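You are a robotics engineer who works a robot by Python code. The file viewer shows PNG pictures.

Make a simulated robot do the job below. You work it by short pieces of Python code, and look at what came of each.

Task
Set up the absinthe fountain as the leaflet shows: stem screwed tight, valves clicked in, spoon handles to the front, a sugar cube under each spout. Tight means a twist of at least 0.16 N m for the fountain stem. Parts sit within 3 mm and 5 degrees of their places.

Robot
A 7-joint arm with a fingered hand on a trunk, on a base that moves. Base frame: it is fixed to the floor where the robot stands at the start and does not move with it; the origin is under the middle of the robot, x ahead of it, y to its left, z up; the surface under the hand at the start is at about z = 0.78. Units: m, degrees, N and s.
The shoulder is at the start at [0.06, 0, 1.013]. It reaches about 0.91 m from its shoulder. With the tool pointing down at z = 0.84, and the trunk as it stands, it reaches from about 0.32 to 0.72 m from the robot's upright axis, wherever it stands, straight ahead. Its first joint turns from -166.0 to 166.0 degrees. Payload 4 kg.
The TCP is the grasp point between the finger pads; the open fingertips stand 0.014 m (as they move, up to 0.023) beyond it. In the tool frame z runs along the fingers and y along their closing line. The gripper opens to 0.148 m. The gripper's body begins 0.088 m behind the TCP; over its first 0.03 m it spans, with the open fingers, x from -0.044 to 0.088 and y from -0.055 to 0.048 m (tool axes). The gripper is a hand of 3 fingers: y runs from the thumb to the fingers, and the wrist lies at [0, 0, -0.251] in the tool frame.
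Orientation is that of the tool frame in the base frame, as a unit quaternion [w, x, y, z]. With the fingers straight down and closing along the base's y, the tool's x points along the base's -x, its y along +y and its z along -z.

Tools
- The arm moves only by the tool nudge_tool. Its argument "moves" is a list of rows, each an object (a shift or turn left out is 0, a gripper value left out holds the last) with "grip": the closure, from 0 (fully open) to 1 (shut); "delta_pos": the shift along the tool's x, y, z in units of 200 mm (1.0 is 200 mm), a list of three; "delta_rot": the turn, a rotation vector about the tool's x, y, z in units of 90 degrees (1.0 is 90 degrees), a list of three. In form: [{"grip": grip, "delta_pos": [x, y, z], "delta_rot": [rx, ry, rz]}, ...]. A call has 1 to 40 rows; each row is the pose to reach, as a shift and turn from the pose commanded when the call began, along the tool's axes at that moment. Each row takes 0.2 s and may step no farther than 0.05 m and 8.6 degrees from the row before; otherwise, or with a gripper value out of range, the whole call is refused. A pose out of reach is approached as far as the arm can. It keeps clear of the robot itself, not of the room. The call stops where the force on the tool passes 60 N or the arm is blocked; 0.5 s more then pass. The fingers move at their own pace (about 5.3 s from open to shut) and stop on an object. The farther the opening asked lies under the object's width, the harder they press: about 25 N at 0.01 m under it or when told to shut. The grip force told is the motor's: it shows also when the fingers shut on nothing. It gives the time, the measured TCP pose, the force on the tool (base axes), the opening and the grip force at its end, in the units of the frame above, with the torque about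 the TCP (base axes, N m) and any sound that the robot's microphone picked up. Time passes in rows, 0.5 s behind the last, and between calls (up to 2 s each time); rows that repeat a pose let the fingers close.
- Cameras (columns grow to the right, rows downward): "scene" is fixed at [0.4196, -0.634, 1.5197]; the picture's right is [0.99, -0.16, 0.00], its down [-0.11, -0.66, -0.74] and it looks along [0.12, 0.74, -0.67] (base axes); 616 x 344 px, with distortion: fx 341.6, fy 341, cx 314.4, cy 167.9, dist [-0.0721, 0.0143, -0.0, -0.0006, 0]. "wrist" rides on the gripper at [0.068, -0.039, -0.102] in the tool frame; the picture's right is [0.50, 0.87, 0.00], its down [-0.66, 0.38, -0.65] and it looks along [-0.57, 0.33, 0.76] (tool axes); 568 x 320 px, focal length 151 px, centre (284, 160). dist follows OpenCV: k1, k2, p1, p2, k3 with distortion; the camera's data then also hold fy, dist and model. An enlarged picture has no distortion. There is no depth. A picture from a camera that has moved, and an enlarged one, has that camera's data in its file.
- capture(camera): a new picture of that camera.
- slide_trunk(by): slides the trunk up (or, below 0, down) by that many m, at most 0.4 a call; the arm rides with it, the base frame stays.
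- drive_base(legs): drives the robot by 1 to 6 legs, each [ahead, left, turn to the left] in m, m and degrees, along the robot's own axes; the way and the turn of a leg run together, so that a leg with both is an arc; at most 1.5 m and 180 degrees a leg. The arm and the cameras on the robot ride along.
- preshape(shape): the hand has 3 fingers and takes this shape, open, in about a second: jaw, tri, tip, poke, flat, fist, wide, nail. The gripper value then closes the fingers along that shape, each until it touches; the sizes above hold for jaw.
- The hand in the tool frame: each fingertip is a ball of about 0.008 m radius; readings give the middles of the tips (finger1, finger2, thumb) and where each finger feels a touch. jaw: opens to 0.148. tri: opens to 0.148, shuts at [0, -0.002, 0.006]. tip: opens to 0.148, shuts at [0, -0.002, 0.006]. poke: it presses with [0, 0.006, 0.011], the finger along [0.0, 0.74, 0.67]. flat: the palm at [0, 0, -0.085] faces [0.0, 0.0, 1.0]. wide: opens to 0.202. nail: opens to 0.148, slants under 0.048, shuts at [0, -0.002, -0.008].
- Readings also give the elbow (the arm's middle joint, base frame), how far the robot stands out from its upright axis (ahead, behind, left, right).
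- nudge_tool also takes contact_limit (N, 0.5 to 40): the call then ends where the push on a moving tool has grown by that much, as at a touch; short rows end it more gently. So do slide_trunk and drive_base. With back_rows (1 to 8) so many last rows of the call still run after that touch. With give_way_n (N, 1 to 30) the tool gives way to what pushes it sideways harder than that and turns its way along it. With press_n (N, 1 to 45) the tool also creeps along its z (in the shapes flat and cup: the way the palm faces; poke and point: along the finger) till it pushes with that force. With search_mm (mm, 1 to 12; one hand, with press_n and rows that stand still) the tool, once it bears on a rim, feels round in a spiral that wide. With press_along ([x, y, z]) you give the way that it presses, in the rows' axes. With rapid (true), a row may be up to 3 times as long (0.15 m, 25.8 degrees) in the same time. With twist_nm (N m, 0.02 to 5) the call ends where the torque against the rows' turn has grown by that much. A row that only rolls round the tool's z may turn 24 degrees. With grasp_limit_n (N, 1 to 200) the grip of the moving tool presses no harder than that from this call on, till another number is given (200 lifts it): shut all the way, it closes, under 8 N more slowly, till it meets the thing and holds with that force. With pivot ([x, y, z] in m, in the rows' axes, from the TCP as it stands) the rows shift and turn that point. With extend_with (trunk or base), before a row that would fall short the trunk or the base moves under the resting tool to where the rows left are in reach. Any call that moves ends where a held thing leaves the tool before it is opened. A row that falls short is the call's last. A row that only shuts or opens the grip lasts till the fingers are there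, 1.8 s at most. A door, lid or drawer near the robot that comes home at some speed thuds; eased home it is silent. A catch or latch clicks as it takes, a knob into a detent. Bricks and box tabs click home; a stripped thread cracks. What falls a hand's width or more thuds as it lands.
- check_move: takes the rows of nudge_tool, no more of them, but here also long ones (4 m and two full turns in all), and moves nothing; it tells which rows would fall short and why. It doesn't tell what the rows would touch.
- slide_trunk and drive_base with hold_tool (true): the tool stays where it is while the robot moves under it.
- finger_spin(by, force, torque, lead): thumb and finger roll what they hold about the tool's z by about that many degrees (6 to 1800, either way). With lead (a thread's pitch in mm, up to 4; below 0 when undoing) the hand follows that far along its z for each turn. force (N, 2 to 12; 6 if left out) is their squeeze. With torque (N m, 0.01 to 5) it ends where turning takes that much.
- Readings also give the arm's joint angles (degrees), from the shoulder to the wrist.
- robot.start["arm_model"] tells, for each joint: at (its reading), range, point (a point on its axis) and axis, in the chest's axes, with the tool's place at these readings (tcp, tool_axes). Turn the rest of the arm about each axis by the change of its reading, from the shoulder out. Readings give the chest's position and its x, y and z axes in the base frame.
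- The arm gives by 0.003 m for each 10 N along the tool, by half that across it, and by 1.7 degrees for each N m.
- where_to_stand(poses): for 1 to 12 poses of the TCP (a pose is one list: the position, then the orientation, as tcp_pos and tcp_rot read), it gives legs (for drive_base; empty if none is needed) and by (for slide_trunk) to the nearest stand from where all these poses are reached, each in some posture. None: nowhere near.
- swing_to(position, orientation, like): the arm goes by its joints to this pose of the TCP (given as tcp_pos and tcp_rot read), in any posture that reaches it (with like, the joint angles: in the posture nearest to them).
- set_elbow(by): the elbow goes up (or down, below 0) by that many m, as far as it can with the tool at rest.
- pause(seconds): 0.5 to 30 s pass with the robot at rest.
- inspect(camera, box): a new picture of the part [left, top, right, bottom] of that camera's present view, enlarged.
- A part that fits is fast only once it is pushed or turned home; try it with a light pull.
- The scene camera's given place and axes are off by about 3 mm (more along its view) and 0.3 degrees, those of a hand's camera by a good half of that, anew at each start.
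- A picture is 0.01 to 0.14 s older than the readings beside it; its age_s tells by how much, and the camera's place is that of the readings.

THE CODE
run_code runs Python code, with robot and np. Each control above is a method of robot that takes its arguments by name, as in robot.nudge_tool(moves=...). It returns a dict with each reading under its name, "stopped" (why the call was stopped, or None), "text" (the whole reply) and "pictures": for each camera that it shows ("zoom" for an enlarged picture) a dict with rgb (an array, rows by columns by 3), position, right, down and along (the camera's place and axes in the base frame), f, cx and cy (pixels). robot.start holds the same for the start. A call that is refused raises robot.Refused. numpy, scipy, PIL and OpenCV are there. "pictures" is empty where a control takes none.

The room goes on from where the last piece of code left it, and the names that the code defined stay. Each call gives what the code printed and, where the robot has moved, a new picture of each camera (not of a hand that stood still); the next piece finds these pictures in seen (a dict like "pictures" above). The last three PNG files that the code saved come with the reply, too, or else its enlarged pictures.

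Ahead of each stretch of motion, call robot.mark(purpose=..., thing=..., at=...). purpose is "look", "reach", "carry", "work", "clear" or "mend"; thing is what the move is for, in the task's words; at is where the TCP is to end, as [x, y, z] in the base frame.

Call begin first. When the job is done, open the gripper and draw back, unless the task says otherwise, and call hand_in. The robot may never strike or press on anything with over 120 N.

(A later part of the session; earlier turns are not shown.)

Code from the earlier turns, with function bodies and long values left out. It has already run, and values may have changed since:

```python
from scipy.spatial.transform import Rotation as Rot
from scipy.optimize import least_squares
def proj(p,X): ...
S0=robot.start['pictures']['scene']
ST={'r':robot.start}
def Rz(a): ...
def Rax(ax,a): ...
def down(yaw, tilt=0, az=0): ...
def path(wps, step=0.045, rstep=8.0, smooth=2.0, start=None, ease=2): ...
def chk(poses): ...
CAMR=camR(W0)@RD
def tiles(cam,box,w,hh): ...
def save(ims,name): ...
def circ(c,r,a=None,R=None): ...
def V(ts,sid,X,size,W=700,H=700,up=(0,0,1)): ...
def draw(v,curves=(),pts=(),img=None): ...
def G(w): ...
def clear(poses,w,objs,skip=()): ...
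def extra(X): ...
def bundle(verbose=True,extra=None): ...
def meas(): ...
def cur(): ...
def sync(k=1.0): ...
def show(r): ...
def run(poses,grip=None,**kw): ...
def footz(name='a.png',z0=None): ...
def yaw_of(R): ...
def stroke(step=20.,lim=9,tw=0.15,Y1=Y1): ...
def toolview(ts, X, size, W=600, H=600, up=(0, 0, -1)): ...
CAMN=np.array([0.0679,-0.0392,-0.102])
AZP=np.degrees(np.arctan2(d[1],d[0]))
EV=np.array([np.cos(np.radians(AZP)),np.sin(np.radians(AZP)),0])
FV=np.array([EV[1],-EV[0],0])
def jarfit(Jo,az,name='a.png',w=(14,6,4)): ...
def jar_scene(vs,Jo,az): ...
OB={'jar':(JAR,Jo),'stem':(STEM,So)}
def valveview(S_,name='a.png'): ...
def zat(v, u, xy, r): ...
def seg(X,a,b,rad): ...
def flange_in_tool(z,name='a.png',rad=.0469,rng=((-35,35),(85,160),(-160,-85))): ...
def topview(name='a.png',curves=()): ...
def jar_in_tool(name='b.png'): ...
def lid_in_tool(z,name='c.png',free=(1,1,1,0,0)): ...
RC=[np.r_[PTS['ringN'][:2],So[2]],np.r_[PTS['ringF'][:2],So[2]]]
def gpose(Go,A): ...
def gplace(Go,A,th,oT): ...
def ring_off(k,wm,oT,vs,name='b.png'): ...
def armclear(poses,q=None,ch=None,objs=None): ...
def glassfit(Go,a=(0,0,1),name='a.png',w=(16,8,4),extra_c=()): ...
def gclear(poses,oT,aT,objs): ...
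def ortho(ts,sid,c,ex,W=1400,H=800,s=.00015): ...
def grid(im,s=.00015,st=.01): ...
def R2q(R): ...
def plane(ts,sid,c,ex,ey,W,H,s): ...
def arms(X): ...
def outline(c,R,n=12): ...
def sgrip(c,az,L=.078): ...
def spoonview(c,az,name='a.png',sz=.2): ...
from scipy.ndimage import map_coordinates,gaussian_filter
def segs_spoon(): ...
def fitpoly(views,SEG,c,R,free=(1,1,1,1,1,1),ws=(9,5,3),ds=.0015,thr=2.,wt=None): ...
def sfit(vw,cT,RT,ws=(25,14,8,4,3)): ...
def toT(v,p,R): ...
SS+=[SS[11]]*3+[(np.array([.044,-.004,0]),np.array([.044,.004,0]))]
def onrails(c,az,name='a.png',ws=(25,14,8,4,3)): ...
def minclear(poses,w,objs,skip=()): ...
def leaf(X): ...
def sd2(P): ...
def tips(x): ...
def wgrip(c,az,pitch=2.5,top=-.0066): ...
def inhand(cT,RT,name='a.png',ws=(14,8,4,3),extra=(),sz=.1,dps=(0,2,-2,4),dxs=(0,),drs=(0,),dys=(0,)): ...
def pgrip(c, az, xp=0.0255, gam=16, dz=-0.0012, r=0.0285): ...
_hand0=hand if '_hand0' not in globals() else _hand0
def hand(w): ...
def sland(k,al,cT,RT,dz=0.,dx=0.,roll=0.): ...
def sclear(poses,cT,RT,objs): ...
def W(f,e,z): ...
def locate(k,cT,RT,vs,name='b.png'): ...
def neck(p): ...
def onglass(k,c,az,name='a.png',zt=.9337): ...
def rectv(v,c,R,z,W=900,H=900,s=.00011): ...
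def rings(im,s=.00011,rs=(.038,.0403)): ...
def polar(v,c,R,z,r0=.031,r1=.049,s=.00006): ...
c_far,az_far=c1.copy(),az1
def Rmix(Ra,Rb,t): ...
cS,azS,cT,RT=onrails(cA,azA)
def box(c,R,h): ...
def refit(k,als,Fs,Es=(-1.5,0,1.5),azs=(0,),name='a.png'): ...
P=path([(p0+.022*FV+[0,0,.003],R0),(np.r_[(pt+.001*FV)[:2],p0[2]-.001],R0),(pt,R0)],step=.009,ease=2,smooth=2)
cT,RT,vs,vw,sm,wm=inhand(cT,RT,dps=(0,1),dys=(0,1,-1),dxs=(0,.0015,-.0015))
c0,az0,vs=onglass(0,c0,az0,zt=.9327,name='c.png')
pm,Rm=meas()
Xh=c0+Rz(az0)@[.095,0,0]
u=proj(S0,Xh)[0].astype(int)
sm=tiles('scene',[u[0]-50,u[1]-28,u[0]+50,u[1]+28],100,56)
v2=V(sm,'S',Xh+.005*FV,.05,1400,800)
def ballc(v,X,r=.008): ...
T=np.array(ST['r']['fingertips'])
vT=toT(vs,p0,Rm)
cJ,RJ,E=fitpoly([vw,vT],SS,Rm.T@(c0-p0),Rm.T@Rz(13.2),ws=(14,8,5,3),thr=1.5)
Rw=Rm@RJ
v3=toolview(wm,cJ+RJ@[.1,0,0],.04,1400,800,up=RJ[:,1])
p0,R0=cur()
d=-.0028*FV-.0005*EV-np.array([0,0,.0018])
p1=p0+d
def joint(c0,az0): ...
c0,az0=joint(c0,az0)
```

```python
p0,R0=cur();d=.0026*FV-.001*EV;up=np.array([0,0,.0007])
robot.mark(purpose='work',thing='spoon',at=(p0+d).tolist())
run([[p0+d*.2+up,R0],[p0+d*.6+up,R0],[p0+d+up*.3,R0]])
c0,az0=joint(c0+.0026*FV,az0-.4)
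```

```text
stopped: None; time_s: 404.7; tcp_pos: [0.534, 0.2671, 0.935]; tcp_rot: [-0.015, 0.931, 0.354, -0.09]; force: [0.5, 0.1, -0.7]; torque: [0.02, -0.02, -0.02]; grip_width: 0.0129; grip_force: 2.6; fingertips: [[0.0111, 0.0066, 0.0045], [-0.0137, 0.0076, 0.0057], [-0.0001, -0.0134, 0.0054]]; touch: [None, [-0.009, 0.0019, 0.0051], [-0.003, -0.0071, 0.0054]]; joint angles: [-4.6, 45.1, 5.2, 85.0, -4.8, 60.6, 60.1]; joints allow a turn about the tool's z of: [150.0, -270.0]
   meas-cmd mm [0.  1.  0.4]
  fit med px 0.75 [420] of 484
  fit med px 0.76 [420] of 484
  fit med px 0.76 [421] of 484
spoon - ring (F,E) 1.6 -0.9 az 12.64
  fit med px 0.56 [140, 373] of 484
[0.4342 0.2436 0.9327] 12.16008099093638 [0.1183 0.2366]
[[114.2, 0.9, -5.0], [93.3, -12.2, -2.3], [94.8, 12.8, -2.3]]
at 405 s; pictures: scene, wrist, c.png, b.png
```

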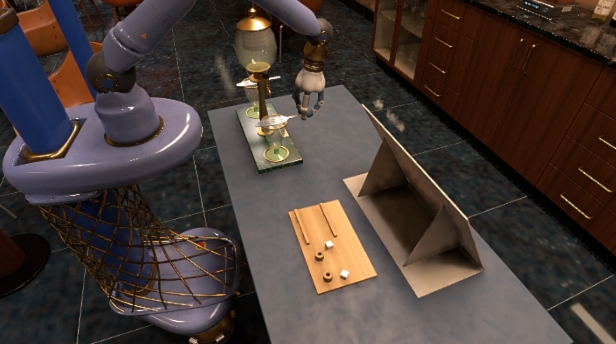

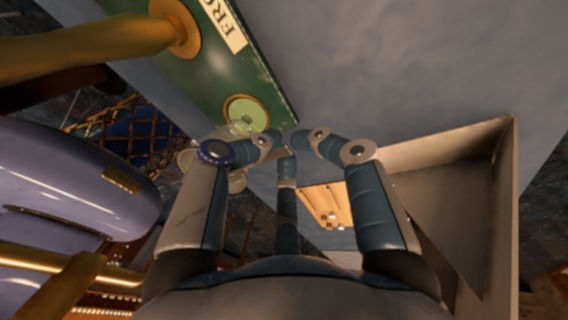

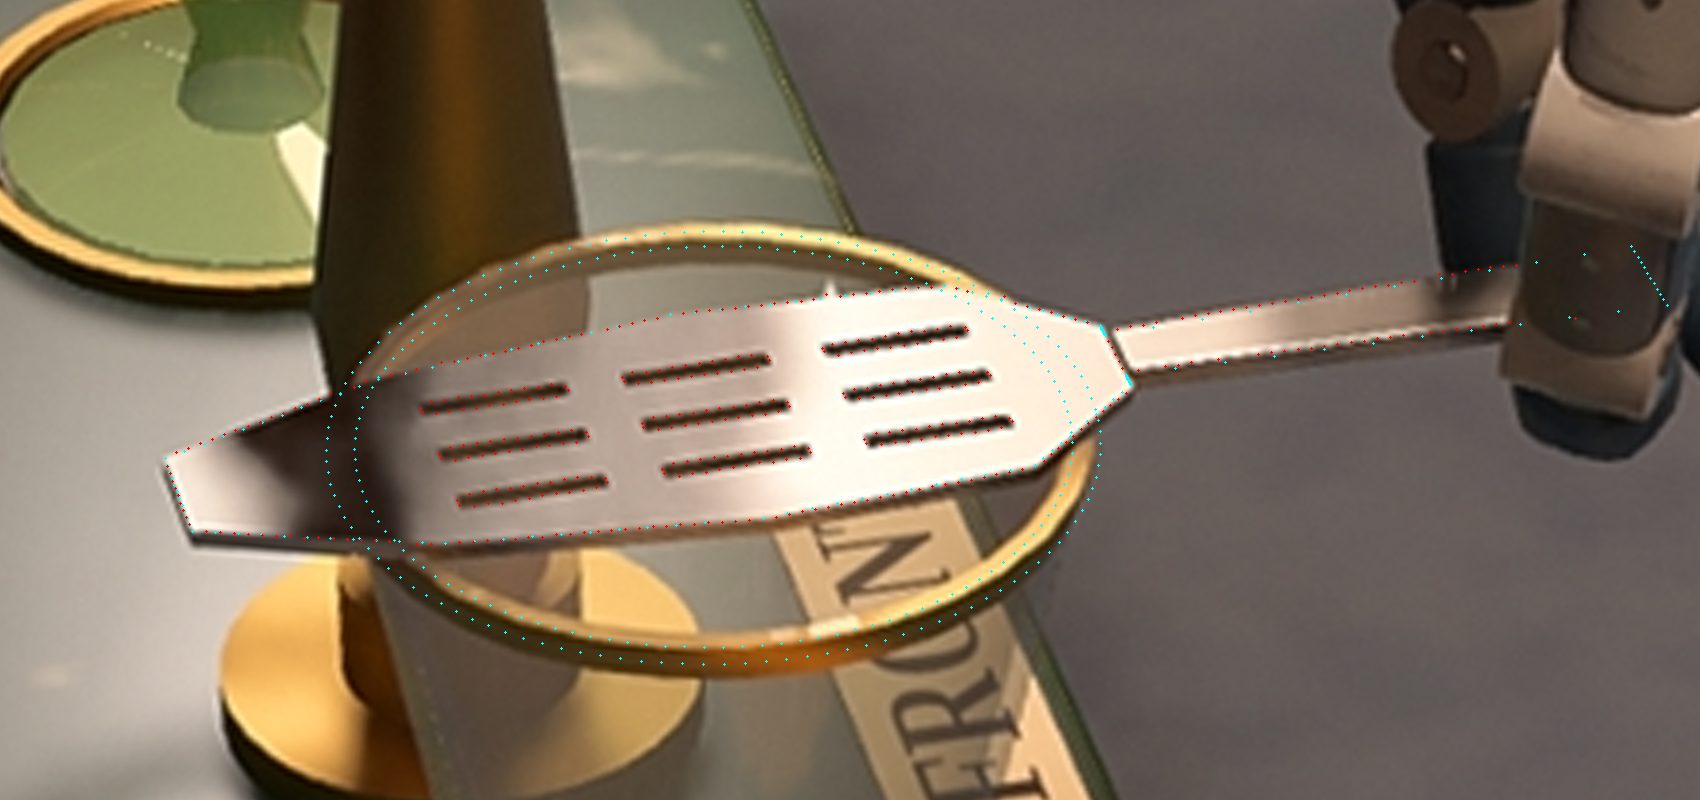

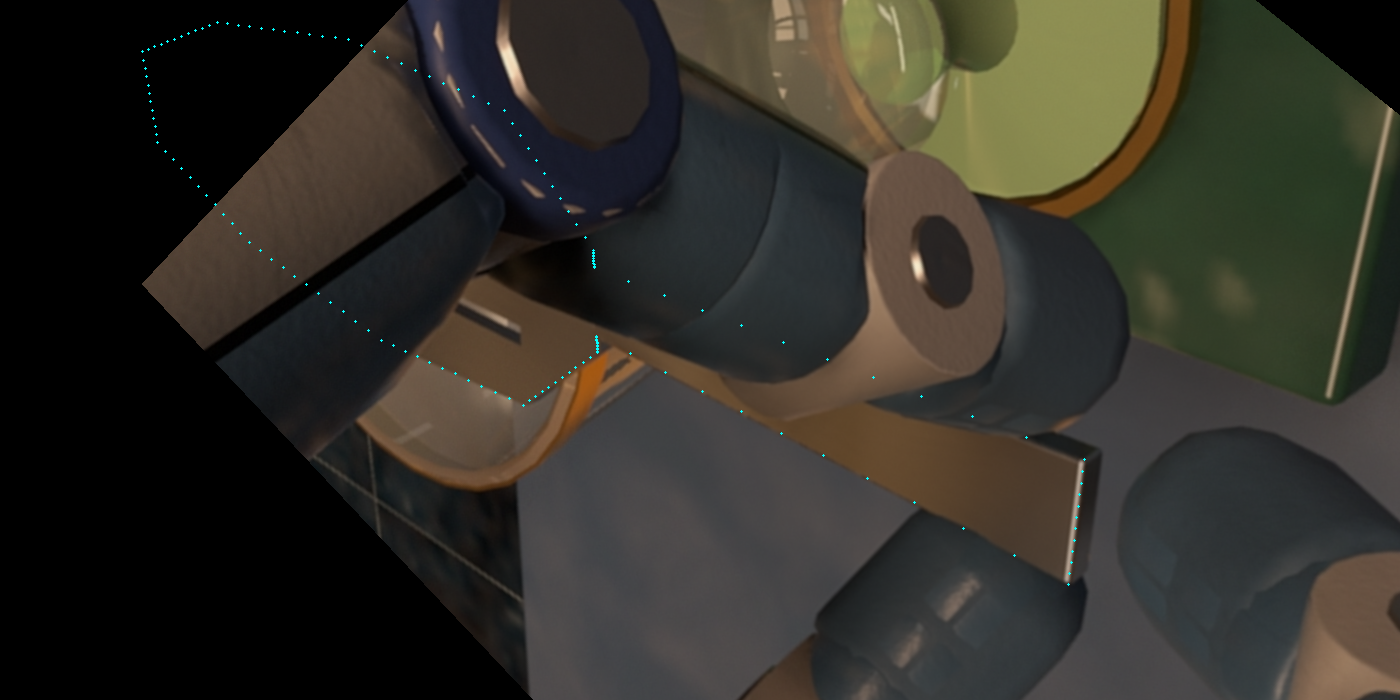

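```python
p0,R0=cur();p1=p0-.0004*FV
robot.mark(purpose='clear',thing='spoon',at=p1.tolist())
run([[p1,R0],[p1,R0,G(.034)]])
c0,az0,vs=onglass(0,c0,az0,zt=.9327,name='c.png')
Xc=np.array([.53,-.18,.796]);u=proj(S0,Xc)[0].astype(int);sm=tiles('scene',[u[0]-50,u[1]-28,u[0]+50,u[1]+28],100,56)
smC=sm
save([draw(V(sm,'S',Xc,.065,1200,1000))],'a.png')
```

```text
stopped: None; time_s: 406.2; tcp_pos: [0.5338, 0.2671, 0.9351]; tcp_rot: [-0.015, 0.931, 0.354, -0.09]; force: [-0.1, -0.2, -0.7]; torque: [0.01, 0.01, -0.02]; grip_width: 0.0329; grip_force: 0.1; fingertips: [[0.0201, 0.0122, 0.0064], [-0.0216, 0.0138, 0.0062], [-0.0003, -0.0245, 0.0062]]; joint angles: [-4.7, 45.1, 5.2, 85.1, -4.8, 60.6, 60.1]; joints allow a turn about the tool's z of: [150.0, -270.0]
   meas-cmd mm [0.2 0.8 0.4]
  fit med px 0.67 [401] of 484
  fit med px 0.67 [402] of 484
  fit med px 0.67 [402] of 484
spoon - ring (F,E) 0.7 -1.0 az 12.45
at 406 s; pictures: scene, wrist, c.png, a.png
```

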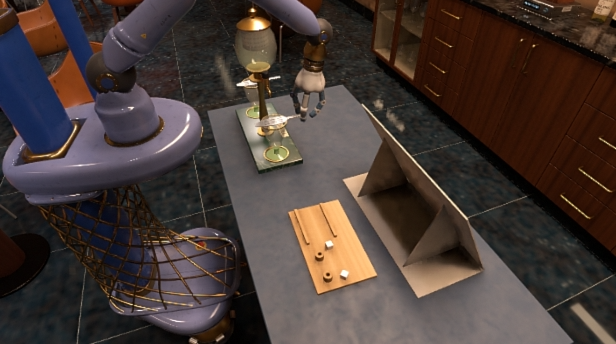

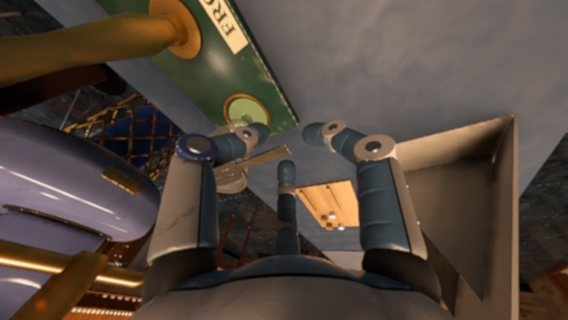

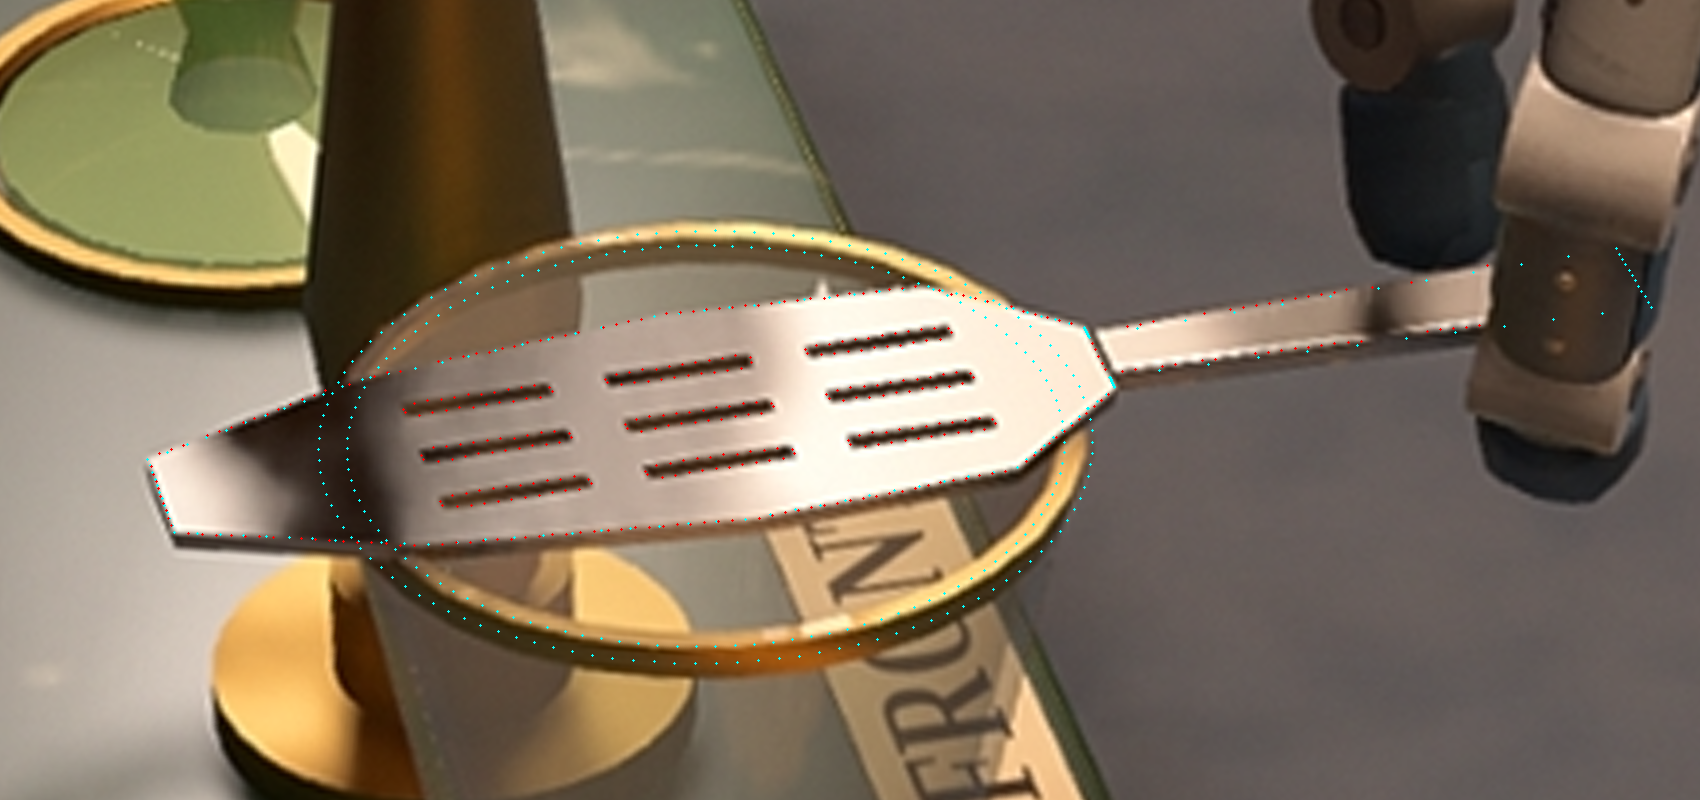

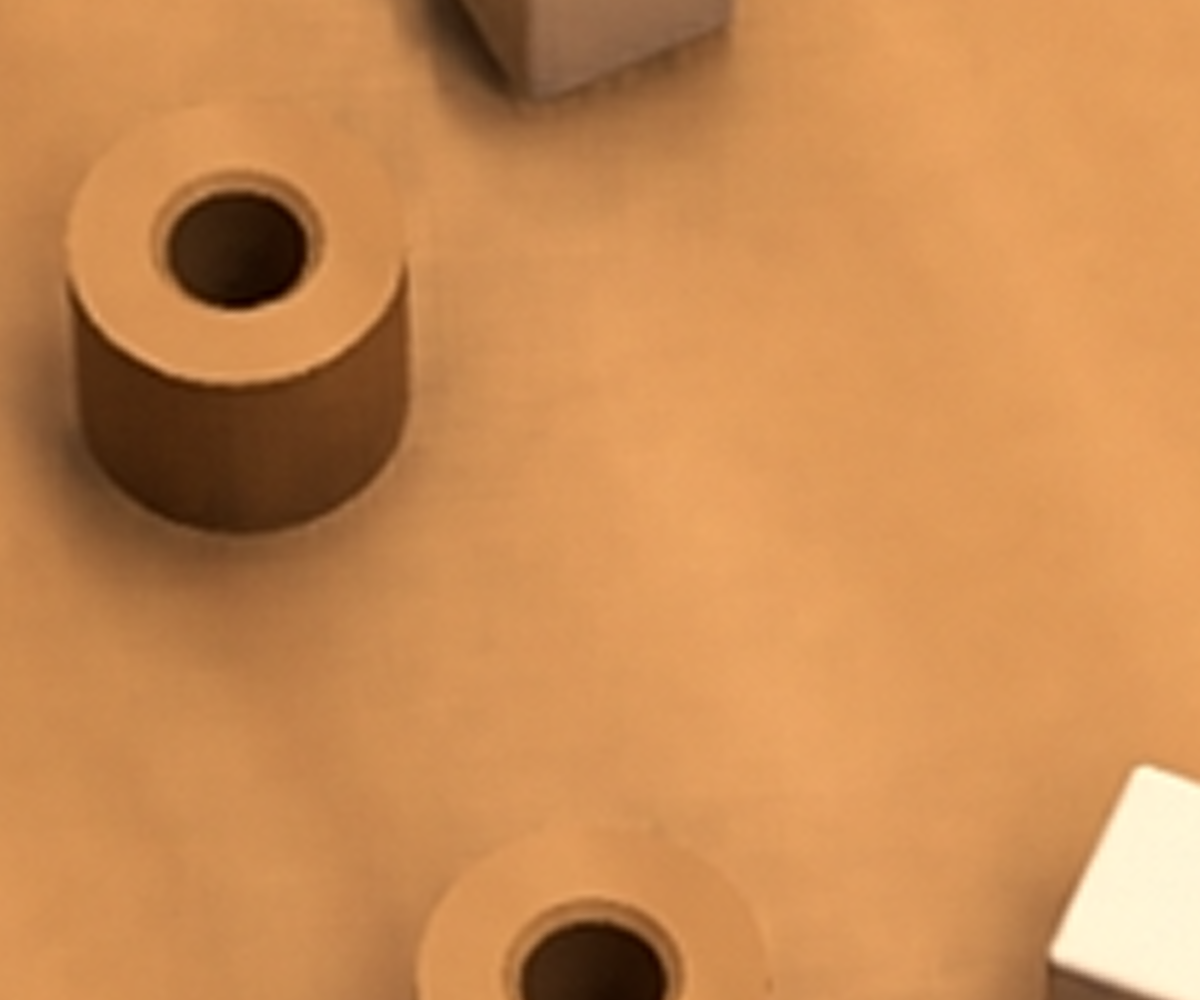

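```python
c_near,az_near=c0.copy(),az0
def cubeseg(c,R,cam,h=(.008,.008,.008)):
    h=np.array(h);d=R.T@(np.array(cam)-c);vis={(i,s) for i in range(3) for s in(-1,1) if s*d[i]>h[i]};out=[]
    for k in range(3):
        i,j=[a for a in range(3) if a!=k]
        for si in(-1,1):
            for sj in(-1,1):
                if (i,si) in vis or (j,sj) in vis:
                    a=np.zeros(3);a[i]=si*h[i];a[j]=sj*h[j];b=a.copy();a[k]=-h[k];b[k]=h[k];out.append((a,b))
    return out
def cubel(c,R,cam,h=(.008,.008,.008)): return c+np.vstack([np.linspace(a,b,12) for a,b in cubeseg(c,R,cam,h)])@R.T
def azof(R): return np.degrees(np.arctan2(R[1,0],R[0,0]))
CU=[];ims=[]
for c,az in[((.5548,-.2246,.7962),-37),((.5362,-.1355,.7962),12)]:
    c=np.array(c);u=proj(S0,c)[0].astype(int);sm=tiles('scene',[u[0]-50,u[1]-28,u[0]+50,u[1]+28],100,56);v=V(sm,'S',c,.028,700,700)
    for h in[(.0075,)*3,(.008,.008,.007),(.008,)*3,(.0078,)*3]:
        cc,R,E=fitpoly([v],cubeseg(c,Rz(az),v['position'],h),c,Rz(az),free=(1,1,0,0,0,1),ws=(30,18,12),ds=.001,thr=1)
        print(h,cc,azof(R))
    CU.append((cc,azof(R)));ims.append(draw(v,[cubel(cc,R,v['position'],h)],E[0]))
save(ims,'a.png')
def Rlow(azl,lean,fing):
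    # finger 'fing' (0: finger 1, 2: thumb) stands low toward azimuth azl; the wrist leans that way
    return Rax(Rz(azl)[:,1],lean)@down(180+azl+(30 if fing==0 else -90))
def cpose(cb,azl,lean,fing,h0=.0105,r=.01645):
    # cb: middle of the cube's bottom face
    R=Rlow(azl,lean,fing);b=np.array([.866*r,.5*r,.0055] if fing==0 else [0,-r,.0055])
    return cb+Rz(azl)@[.0146,0,h0]-R@b,R
for k,azl,fg in[(0,AZP-180,0),(1,AZP,2)]:
    for lean in(14,16,18,20,22):
        p,R=cpose(np.r_[RC[k][:2],.9327],azl,lean,fg);print(k,lean,p);clear([[p,R]]*2,[.017,.032],{n:OB[n] for n in('jar','valveN','valveF','arms')})
```

```text
fit med px 2.79 [80] of 135
(0.0075, 0.0075, 0.0075) [ 0.5545 -0.2248  0.7962] -40.38647554249907
  fit med px 2.66 [122] of 138
(0.008, 0.008, 0.007) [ 0.5542 -0.2241  0.7962] -37.99547887479886
  fit med px 2.74 [125] of 144
(0.008, 0.008, 0.008) [ 0.554  -0.2246  0.7962] -38.229768486414685
  fit med px 2.13 [122] of 135
(0.0078, 0.0078, 0.0078) [ 0.5539 -0.2244  0.7962] -36.801485648817696
  fit med px 1.89 [79] of 135
(0.0075, 0.0075, 0.0075) [ 0.5353 -0.1359  0.7962] 13.532345960719066
  fit med px 2.69 [135] of 138
(0.008, 0.008, 0.007) [ 0.5348 -0.1353  0.7962] 13.343042478029366
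  fit med px 2.93 [136] of 144
(0.008, 0.008, 0.008) [ 0.5349 -0.136   0.7962] 12.386403404292617
  fit med px 2.75 [132] of 135
(0.0078, 0.0078, 0.0078) [ 0.5348 -0.1358  0.7962] 13.509582581904024
0 14 [0.4323 0.2443 0.9525]
  clearance jar (0.056, 1, 'palm')
  clearance valveN (0.001, 0, 'palm')
  clearance arms (-0.0, 1, 'edge')
0 16 [0.4324 0.2439 0.953 ]
  clearance jar (0.0597, 0, 'palm')
  clearance valveN (0.0047, 0, 'palm')
  clearance arms (0.0037, 0, 'edge')
0 18 [0.4325 0.2436 0.9535]
  clearance valveN (0.0086, 1, 'palm')
  clearance arms (0.0075, 1, 'edge')
0 20 [0.4325 0.2432 0.954 ]
  clearance valveN (0.0122, 1, 'edge')
  clearance arms (0.0105, 0, 'palm')
0 22 [0.4326 0.2428 0.9545]
  clearance valveN (0.0153, 1, 'edge')
  clearance arms (0.0118, 1, 'palm')
1 14 [0.378  0.5087 0.9525]
  clearance jar (0.0561, 0, 'palm')
  clearance valveF (0.0012, 1, 'palm')
  clearance arms (0.0001, 0, 'edge')
1 16 [0.3779 0.509  0.953 ]
  clearance jar (0.0599, 1, 'palm')
  clearance valveF (0.0049, 1, 'palm')
  clearance arms (0.0039, 1, 'edge')
1 18 [0.3778 0.5094 0.9535]
  clearance valveF (0.0087, 0, 'palm')
  clearance arms (0.0076, 0, 'edge')
1 20 [0.3778 0.5097 0.954 ]
  clearance valveF (0.0123, 1, 'edge')
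  clearance arms (0.0105, 0, 'palm')
1 22 [0.3777 0.5101 0.9545]
  clearance valveF (0.0154, 1, 'edge')
  clearance arms (0.0118, 0, 'palm')
at 406 s; pictures: a.png
```

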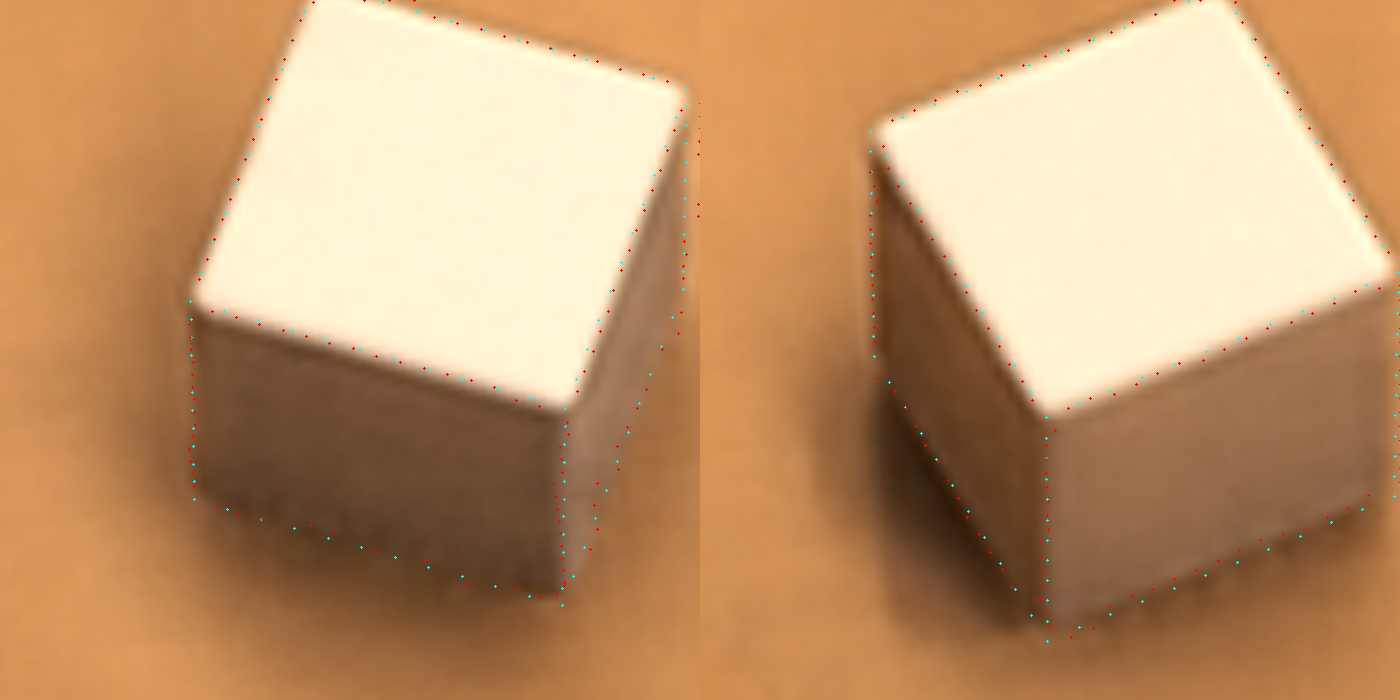

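```python
import io,contextlib
def fitcube(views,c,R,h=(.008,.008,.0075),free=(1,1,1,1,1,1,0,0),ws=(14,8,5,4),thr=1.):
    c=np.array(c,float);h=np.array(h,float);free=np.array(free,float)
    ims=[gaussian_filter(v['rgb'].astype(float),(1,1,0)) for v in views]
    for w in ws:
        D=[]
        for v,im in zip(views,ims):
            X=[];T=[]
            for a,b in cubeseg(c,R,v['position'],h):
                t=np.linspace(.12,.88,14);X+=list((a+t[:,None]*(b-a))/h);T+=[(b-a)/np.linalg.norm(b-a)]*14
            X=np.array(X);T=np.array(T)
            U=proj(v,c+(X*h)@R.T);Tt=proj(v,c+(X*h+T*1e-4)@R.T)-U;Tt/=np.linalg.norm(Tt,axis=1)[:,None];N=np.c_[-Tt[:,1],Tt[:,0]]
            s=np.arange(-w-1,w+1.01,.25);P=U[:,None]+s[None,:,None]*N[:,None]
            I=np.mean([np.stack([map_coordinates(im[...,k],[P[...,1]+o*Tt[:,1:2],P[...,0]+o*Tt[:,0:1]],order=1) for k in range(3)],-1) for o in(-2,0,2)],0)
            g=np.linalg.norm(I[:,8:]-I[:,:-8],axis=2)/2;j=g.argmax(1);ok=(g.max(1)>thr)&(j>0)&(j<g.shape[1]-1)
            if 'occ' in v:
                Xw=c+(X*h)@R.T;d=Xw-v['position'];L=np.linalg.norm(d,axis=1);d/=L[:,None]
                for s_ in v['occ']:
                    q=s_[:3]-v['position'];t=np.minimum(d@q,L-.003);ok&=np.linalg.norm(q-t[:,None]*d,axis=1)>s_[3]+.0008
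            D.append((ok,U+s[4:-4][j][:,None]*N,N,X))
        def mk(x): x=x*free;return c+R@x[:3],R@Rot.from_rotvec(x[3:6]*100).as_matrix(),h+x[[6,6,7]]
        def f(x):
            cc,RR,hh=mk(x);return np.concatenate([x*30]+[(((proj(v,cc+(X*hh)@RR.T)-E)*N).sum(1))[ok] for v,(ok,E,N,X) in zip(views,D)])
        s_=least_squares(f,np.zeros(8),loss='cauchy',f_scale=1.2,x_scale=1e-3);c,R,h=mk(s_.x)
    print('  cube fit med px',np.median(np.abs(s_.fun[8:])).round(2),[int(d[0].sum()) for d in D]);return c,R,h,[d[1][d[0]] for d in D]
ims=[]
for i,(c,az) in enumerate(CU):
    u=proj(S0,c)[0].astype(int);sm=tiles('scene',[u[0]-50,u[1]-28,u[0]+50,u[1]+28],100,56);v=V(sm,'S',c,.05,500,500)
    cc,R,h,E=fitcube([v],c,Rz(az),free=(1,1,0,0,0,1,1,1));print(cc,azof(R),h*2e3);CU[i]=(cc,azof(R));ims.append(draw(v,[cubel(cc,R,v['position'],h)],E[0]))
def cyl(c,r,z0,z1):
    def f(X):
        q=np.c_[np.linalg.norm(X[:,:2]-c,axis=1)-r,np.abs(X[:,2]-(z0+z1)/2)-(z1-z0)/2];return np.linalg.norm(np.maximum(q,0),axis=1)+np.minimum(q.max(1),0)
    return (f,None)
v=V(smC,'S',np.array([.53,-.17,.796]),.13,900,900)
BO={}
for n,c in(('cupA',(.5066,-.1623)),('cupB',(.5153,-.2218))):
    BO[n]=cyl(np.array(c)-[.001,0],.0115,.78,.806)
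BO['rail']=box(cS+Rz(azS)@[.0455,.03,-.008],Rz(azS),np.array([.0036,.06,.0052]))
save(ims,'a.png');save([draw(v,[circ(np.array([.5056,-.1623,.806]),.0115),circ(np.array([.5143,-.2218,.806]),.0115),cubel(cS+Rz(azS)@[.0455,.03,-.008],Rz(azS),v['position'],(.0036,.06,.0052))])],'b.png')
for i,fg in((0,0),(1,2),(0,2),(1,0)):
    for dk in range(4):
        azl=CU[i][1]+90*dk;p,R=cpose(np.r_[CU[i][0][:2],.7887],azl,12,fg,h0=.0102);print('cube',i+1,'finger',fg,round(azl),[round(minclear([[p,R]],w,BO),4) for w in(.03,.026)])
```

```text
cube fit med px 0.72 [120]
[ 0.5539 -0.2245  0.7962] -36.81277383247042 [15.6871 15.6871 15.6306]
  cube fit med px 0.66 [122]
[ 0.5348 -0.1356  0.7962] 13.049390953762353 [15.7326 15.7326 14.893 ]
cube 1 finger 0 -37 [np.float64(0.0001), np.float64(0.0008)]
cube 1 finger 0 53 [np.float64(-0.0051), np.float64(-0.0044)]
cube 1 finger 0 143 [np.float64(0.0013), np.float64(0.0012)]
cube 1 finger 0 233 [np.float64(0.0137), np.float64(0.0135)]
cube 2 finger 2 13 [np.float64(0.0016), np.float64(0.0021)]
cube 2 finger 2 103 [np.float64(-0.0052), np.float64(-0.0045)]
cube 2 finger 2 193 [np.float64(-0.0009), np.float64(-0.001)]
cube 2 finger 2 283 [np.float64(0.003), np.float64(0.0044)]
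cube 1 finger 2 -37 [np.float64(0.0001), np.float64(0.0008)]
cube 1 finger 2 53 [np.float64(-0.0051), np.float64(-0.0044)]
cube 1 finger 2 143 [np.float64(0.0013), np.float64(0.0012)]
cube 1 finger 2 233 [np.float64(0.0137), np.float64(0.0135)]
cube 2 finger 0 13 [np.float64(0.0016), np.float64(0.0021)]
cube 2 finger 0 103 [np.float64(-0.0052), np.float64(-0.0045)]
cube 2 finger 0 193 [np.float64(-0.0009), np.float64(-0.001)]
cube 2 finger 0 283 [np.float64(0.003), np.float64(0.0044)]
at 406 s; pictures: a.png, b.png
```

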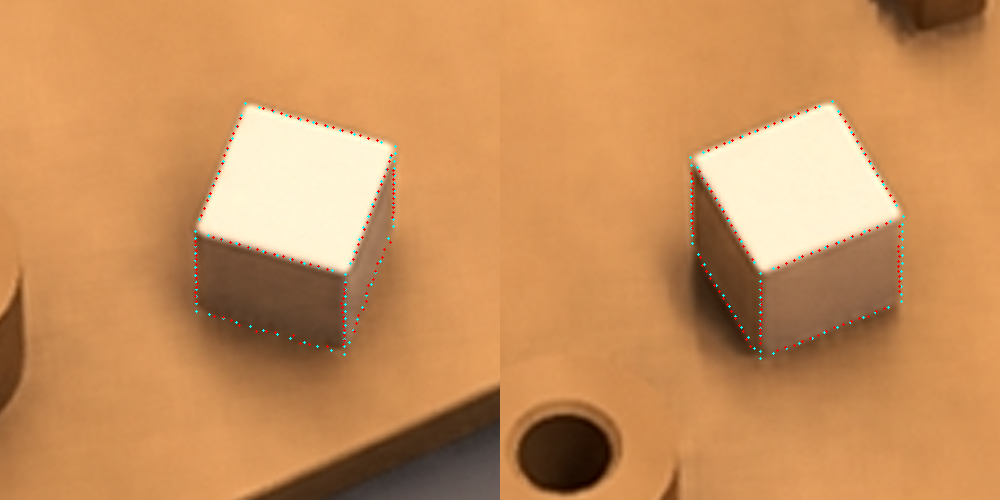

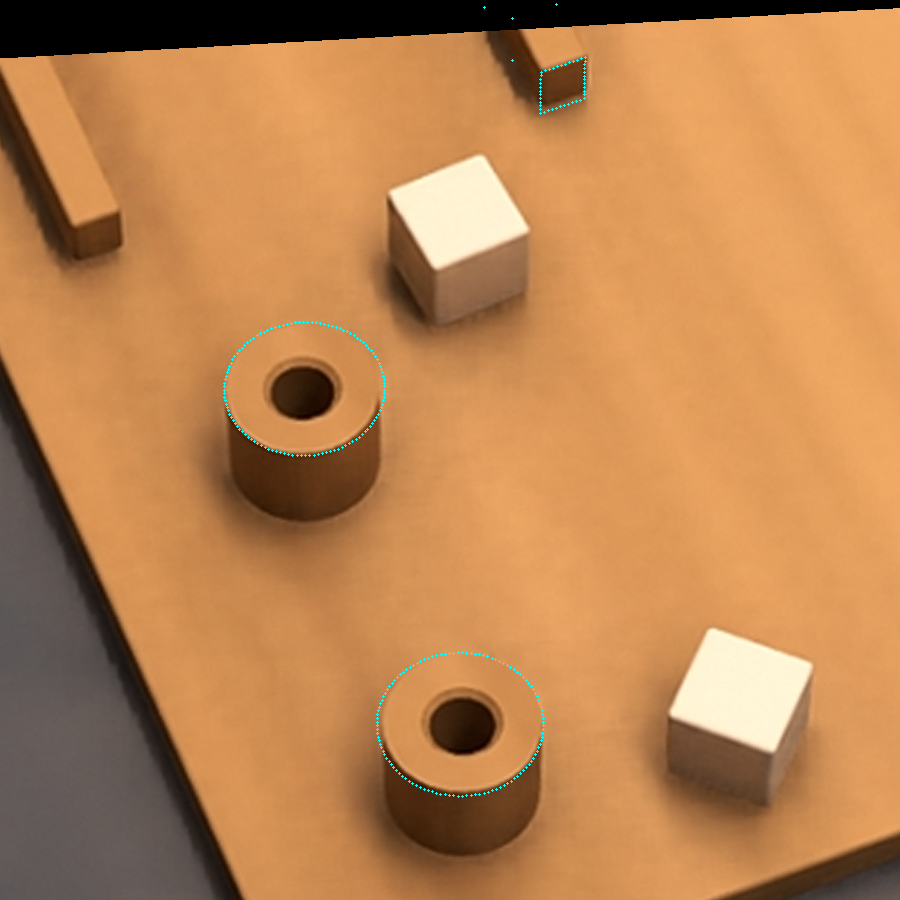

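```python
p0,R0=cur();BZ=.7885
azl=CU[0][1]-90;g,RG=cpose(np.r_[CU[0][0][:2],BZ],azl,12,0,h0=.0102);hov=g+[0,0,.022]
wps=[(p0+.006*FV+[0,0,.032],R0),(np.array([.53,.17,.985]),Rmix(R0,RG,.15)),(np.array([.52,-.1,.92]),Rmix(R0,RG,.75)),(g+[-.003,.005,.055],RG),(hov,RG)]
P=path(wps,step=.04,rstep=8,ease=3)
chk(P);clear(P,.033,OB);armclear(P);print(np.array([q[0] for q in P[:5]])-p0)
OB['spN']=box(c_near+.023*FV-[0,0,.0015],Rz(12),np.array([.081,.007,.0015]));OB['spF']=box(c_far+.023*FV-[0,0,.0015],Rz(12.7),np.array([.081,.007,.0015]))
OB['blN']=box(c_near-[0,0,.0015],Rz(12),np.array([.035,.02,.0015]));OB['blF']=box(c_far-[0,0,.0015],Rz(12.7),np.array([.035,.02,.0015]))
print([round(minclear([q],.033,{'s':OB['spN']}),4) for q in P[:6]])
```

```text
22 would fall short: row 22 (row 22: the arm is stretched; short by 0.011 m and 0.0 degrees; the last pose is in reach with the trunk moved by -0.05 m; with extend_with the robot looks for a place from which the rows are in reach)
fingertips at the last pose, as now bent (base frame): [[0.542, -0.243, 0.818], [0.545, -0.201, 0.825], [0.58, -0.227, 0.826]]
  clearance g1 (0.0452, 0, 'tip1')
  clearance leaf (0.0396, 7, 'cam')
  arm clearance (0.076, 0, 'lid') end q [ 42.  90. -19.  14.  31.  79. 138.] 0.0016
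[[ 0.0017  0.0001  0.0096]
 [ 0.0041 -0.0035  0.0256]
 [ 0.0034 -0.0246  0.0367]
 [-0.0003 -0.062   0.0438]
 [-0.0034 -0.0973  0.0482]]
[np.float64(0.0068), np.float64(0.0189), np.float64(0.0272), np.float64(0.0427), np.float64(0.0688), np.float64(0.0856)]
at 406 s; pictures: scene, wrist
```

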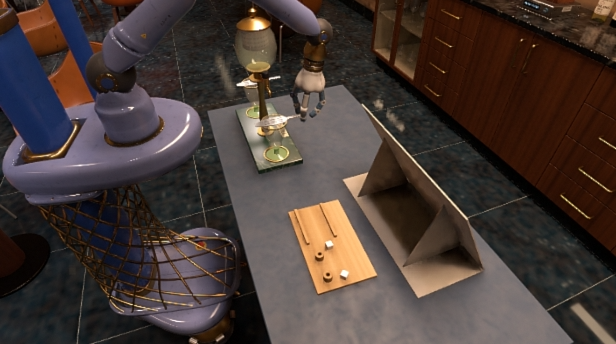

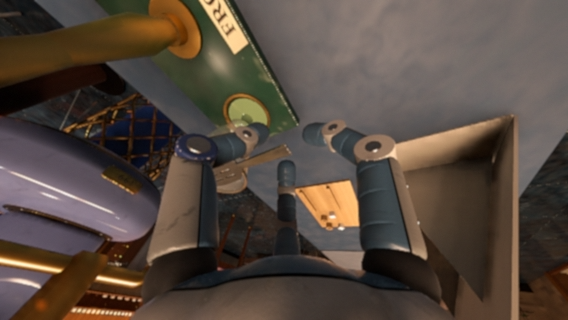

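```python
azl=CU[0][1]+180-2;g,RG=cpose(np.r_[CU[0][0][:2],BZ],azl,12,2,h0=.0102);hov=g+[0,0,.022]
wps=[(p0+.006*FV+[0,0,.032],R0),(np.array([.535,.17,.98]),Rmix(R0,RG,.15)),(np.array([.54,-.13,.915]),Rmix(R0,RG,.85)),(g+[-.001,.003,.055],RG),(hov,RG)]
P=path(wps,step=.04,rstep=8,ease=3)
chk(P+[[g,RG]]);clear(P,.033,OB);q=armclear(P);print(minclear([[g,RG]],.03,BO))
pf,Rf=cpose(np.r_[RC[1][:2],.9327],AZP,17,2)
g2,RG2=cpose(np.r_[CU[1][0][:2],BZ],CU[1][1]-90,12,0,h0=.0102);pn,Rn=cpose(np.r_[RC[0][:2],.9327],AZP-180,17,0)
Rv=Rlow(AZP,5,2)
P2=path([(g+[0,0,.08],RG),(W(.11,-.27,1.0),Rv),(W(.17,-.11,1.07),Rv),(W(.17,.08,1.07),Rv),(W(.07,.175,1.01),Rf),(pf+.025*EV+[0,0,.02],Rf),(pf,Rf)],start=(g,RG),step=.04)
clear(P2[:-3],.017,OB);q=armclear(P2,q)
chk(P[::3]+P2[::2]+[P2[-1]])
chk(P[::3]+[[g2+[0,0,.03],Rmix(RG,RG2,.5)],[g2+[0,0,.03],RG2],[g2,RG2],[g2+[0,0,.15],RG2],[pn,Rn]]);armclear([[g2+[0,0,.1],Rmix(RG,RG2,.5)],[g2,RG2]])
```

```text
19 every row is in reach
fingertips at the last pose, as now bent (base frame): [[0.578, -0.217, 0.803], [0.553, -0.25, 0.804], [0.537, -0.211, 0.796]]
  clearance g1 (0.0451, 0, 'tip1')
  clearance arms (0.055, 3, 'dist2')
  clearance spN (0.0067, 0, 'tip1')
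  clearance blN (0.0484, 0, 'tip1')
  arm clearance (0.076, 0, 'lid') end q [44. 68.  7. 59. -9. 41.  3.] 0.0
0.002500391224880884
  clearance jar (0.0524, 20, 'dist1')
  clearance valveF (0.0389, 25, 'dist1')
  clearance arms (0.0024, 26, 'dist1')
  clearance g2 (0.0487, 26, 'tip2')
  clearance leaf (0.0456, 12, 'dist0')
  clearance spF (0.0529, 26, 'tip0')
  clearance blF (0.0505, 26, 'tip1')
  arm clearance (0.088, 20, 'lid') end q [-54.  38.  -5.  96. -12.  57. 136.] 0.0
22 every row is in reach
fingertips at the last pose, as now bent (base frame): [[0.401, 0.5, 0.951], [0.36, 0.49, 0.951], [0.373, 0.53, 0.94]]
11 every row is in reach
fingertips at the last pose, as now bent (base frame): [[0.437, 0.222, 0.94], [0.408, 0.251, 0.951], [0.451, 0.261, 0.951]]
  arm clearance (0.136, 1, 'leaf') end q [35. 76. -6. 47. 15. 67. 93.] 0.0004
at 406 s; pictures: scene, wrist
```

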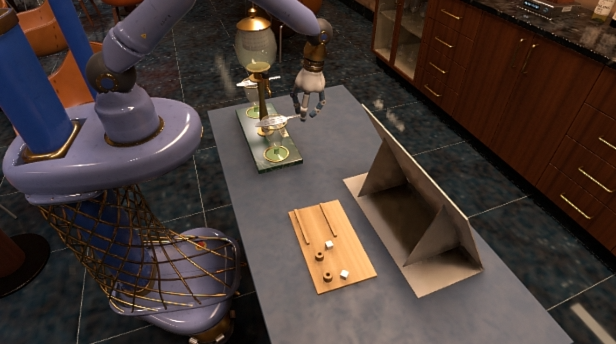

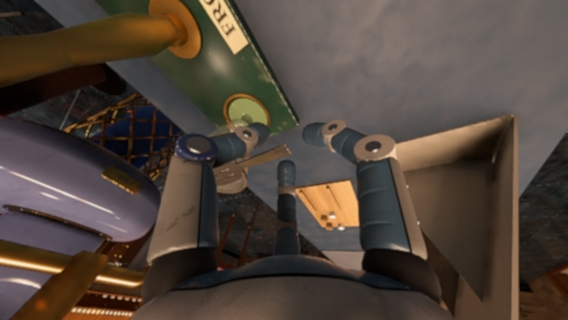

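```python
robot.mark(purpose='reach',thing='sugar cube',at=g.tolist())
P[4][2]=G(.029)
run(P,grasp_limit_n=3)
CAMD=dict(position=CAMN,right=CAMR[0],down=CAMR[1],along=CAMR[2],f=151,cx=284,cy=160)
H=np.full(3,.00785)
def seecube(c,R,name='a.png',freeW=(1,1,1,0,0,1),ws=(25,14,8,5,4),extra=(),tries=((0,0,0,0),)):
    p0,R0=cur();Rm=meas()[1];cT=Rm.T@(c-p0);RT=Rm.T@R
    u=proj(S0,c)[0].astype(int);t=max(0,u[1]-28);sm=tiles('scene',[u[0]-50,t,u[0]+50,t+56],100,56);vs=V(sm,'S',c,.08,800,800)
    u=proj(CAMD,cT)[0].astype(int);wm=tiles('wrist',[u[0]-46,u[1]-48,u[0]+46,u[1]+48],92,52);vw=toolview(wm,cT,.07,800,800,up=Rm.T@[0,0,1.])
    S,nm=_hand0(ST['r']['grip_width']);S=S[[n[:3] in('tip','dis') for n in nm]];vw['occ']=S
    best=None
    with contextlib.redirect_stdout(io.StringIO()):
        for t in tries:
            o=fitcube([vw],cT+np.array(t[:3])*1e-3,RT@Rz(t[3]),H,free=tuple(freeW)+(0,0),ws=ws)
            if best is None or len(o[3][0])>len(best[3][0]): best=o
    cT,RT,_,E=fitcube([vw],best[0],best[1],H,free=tuple(freeW)+(0,0),ws=(5,4));Rw=Rm@RT;cw=p0+Rm@cT
    T=np.array(ST['r']['fingertips'])
    print('cube in tool',cT,'world',cw,'az',round(azof(Rw),2),'up',Rw[:,2],'| tips in cube',((T-cT)@RT*1e3).round(1).tolist())
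    if ST['r'].get('touch'): print('   touch',[None if t is None else ((np.array(t)-cT)@RT*1e3).round(1).tolist() for t in ST['r']['touch']])
    save([draw(vs,[cubel(cw,Rw,vs['position'],H)]+list(extra)),draw(vw,[cubel(cT,RT,vw['position'],H)]+[(e-p0)@Rm for e in extra],E[0])],name);return cT,RT,vs,vw
cT,RT,vs,vw=seecube(CU[0][0],Rz(CU[0][1]+180))
```

```text
stopped: None; time_s: 410.3; tcp_pos: [0.5548, -0.2259, 0.8294]; tcp_rot: [0.092, 0.896, 0.431, 0.047]; force: [-1.0, 0.3, 0.1]; torque: [-0.02, -0.01, 0.0]; grip_width: 0.0283; grip_force: 0.1; fingertips: [[0.0192, 0.0111, 0.0052], [-0.0184, 0.0108, 0.0058], [-0.0005, -0.0228, 0.0057]]; joint angles: [43.4, 68.8, 6.1, 58.0, -7.4, 41.7, 2.1]; joints allow a turn about the tool's z of: [200.0, -200.0]
   meas-cmd mm [ 0.7 -1.2 -0.1]
  cube fit med px 0.76 [96]
cube in tool [ 0.0022 -0.0084  0.0314] world [ 0.5544 -0.222   0.797 ] az 145.38 up [0. 0. 1.] | tips in cube [[-14.8, -15.8, 29.8], [-12.0, 21.7, 28.9], [19.5, 1.5, 22.2]]
at 410 s; pictures: scene, wrist, a.png
```

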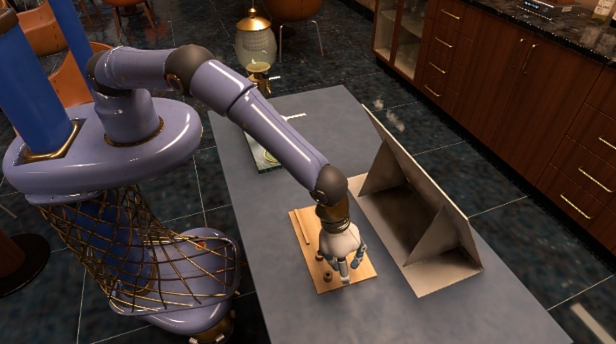

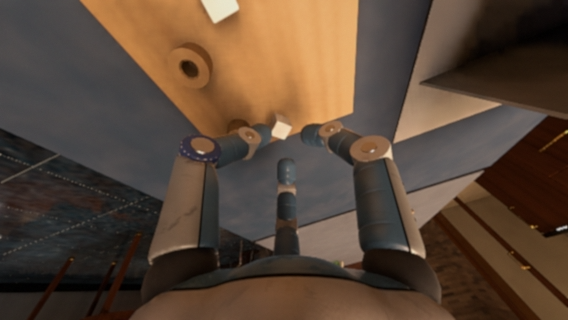

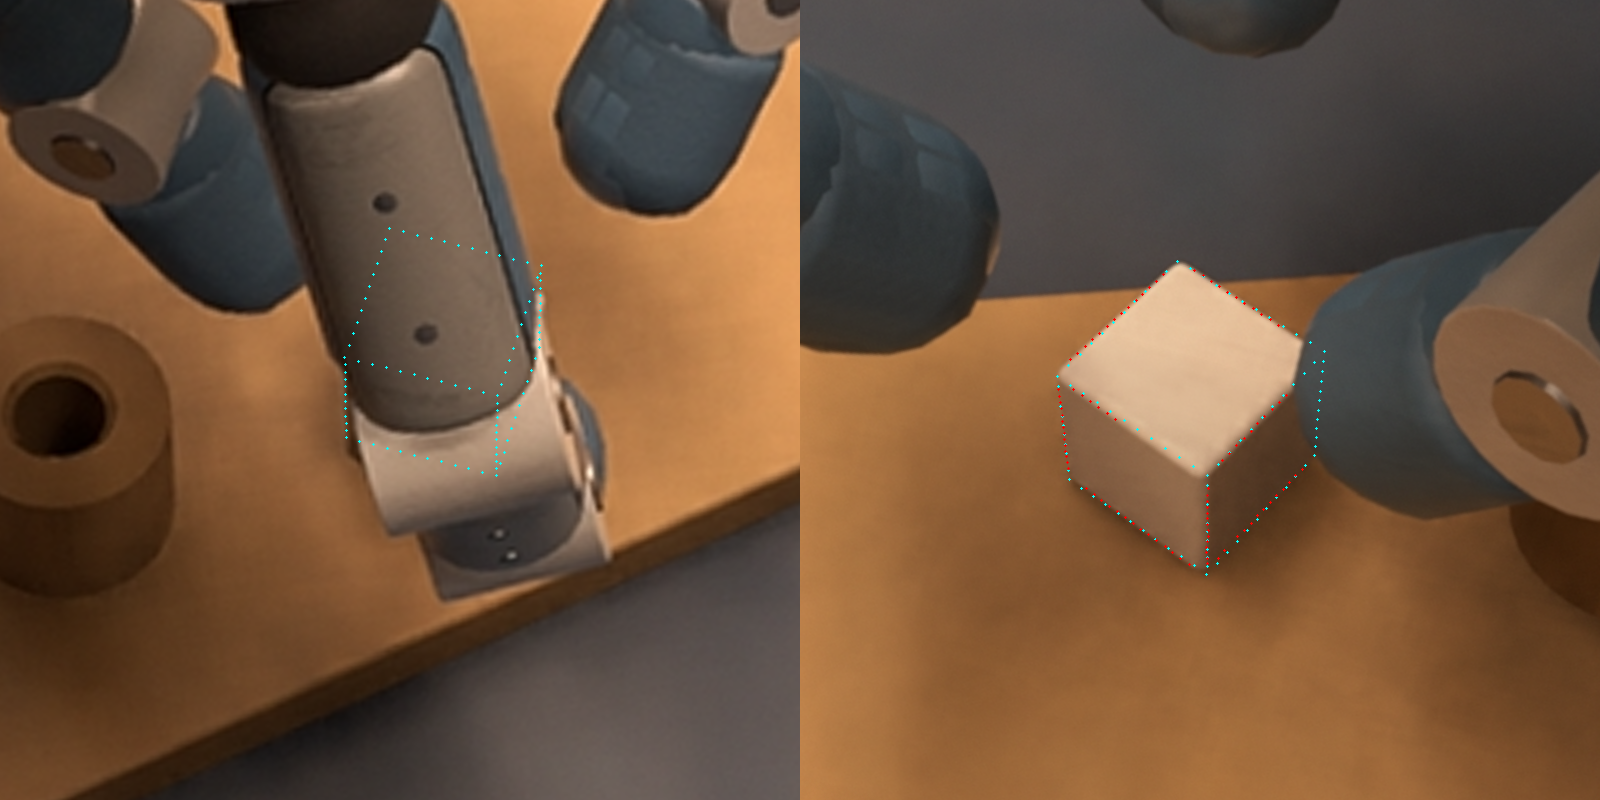

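```python
cw=np.array([.5542,-.2228,.7963])
g,RG=cpose(np.r_[cw[:2],BZ],143.5,12,2,h0=.0105)
run(path([(g,RG)],step=.005,ease=1),contact_limit=1.5)
cT,RT,vs,vw=seecube(cw,Rz(144.5))
```

```text
stopped: stopped in row 6: the force on the tool changed by as much as was asked; the commanded pose now lies on the row's line, as far along as the tool got; time_s: 412.3; tcp_pos: [0.5535, -0.2246, 0.808]; tcp_rot: [0.094, 0.889, 0.446, 0.046]; force: [-0.5, -0.9, 1.0]; torque: [0.02, 0.0, 0.01]; grip_width: 0.0281; grip_force: 0.0; fingertips: [[0.0192, 0.0111, 0.0052], [-0.0184, 0.0108, 0.0058], [-0.0003, -0.0223, 0.0061]]; touch: [None, None, [0.0006, -0.0234, 0.0146]]; joint angles: [43.3, 71.1, 6.4, 57.3, -7.9, 40.1, 0.5]; joints allow a turn about the tool's z of: [200.0, -190.0]
   meas-cmd mm [-1.  -1.6  0.2]
  cube fit med px 0.24 [85]
cube in tool [-0.0007 -0.0024  0.0124] world [ 0.5533 -0.2253  0.7954] az 143.73 up [0. 0. 1.] | tips in cube [[-11.9, -19.8, 9.8], [-11.4, 17.8, 9.3], [20.8, -0.6, 2.0]]
   touch [None, None, [20.1, -1.4, -6.5]]
at 412 s; pictures: scene, wrist, a.png
```

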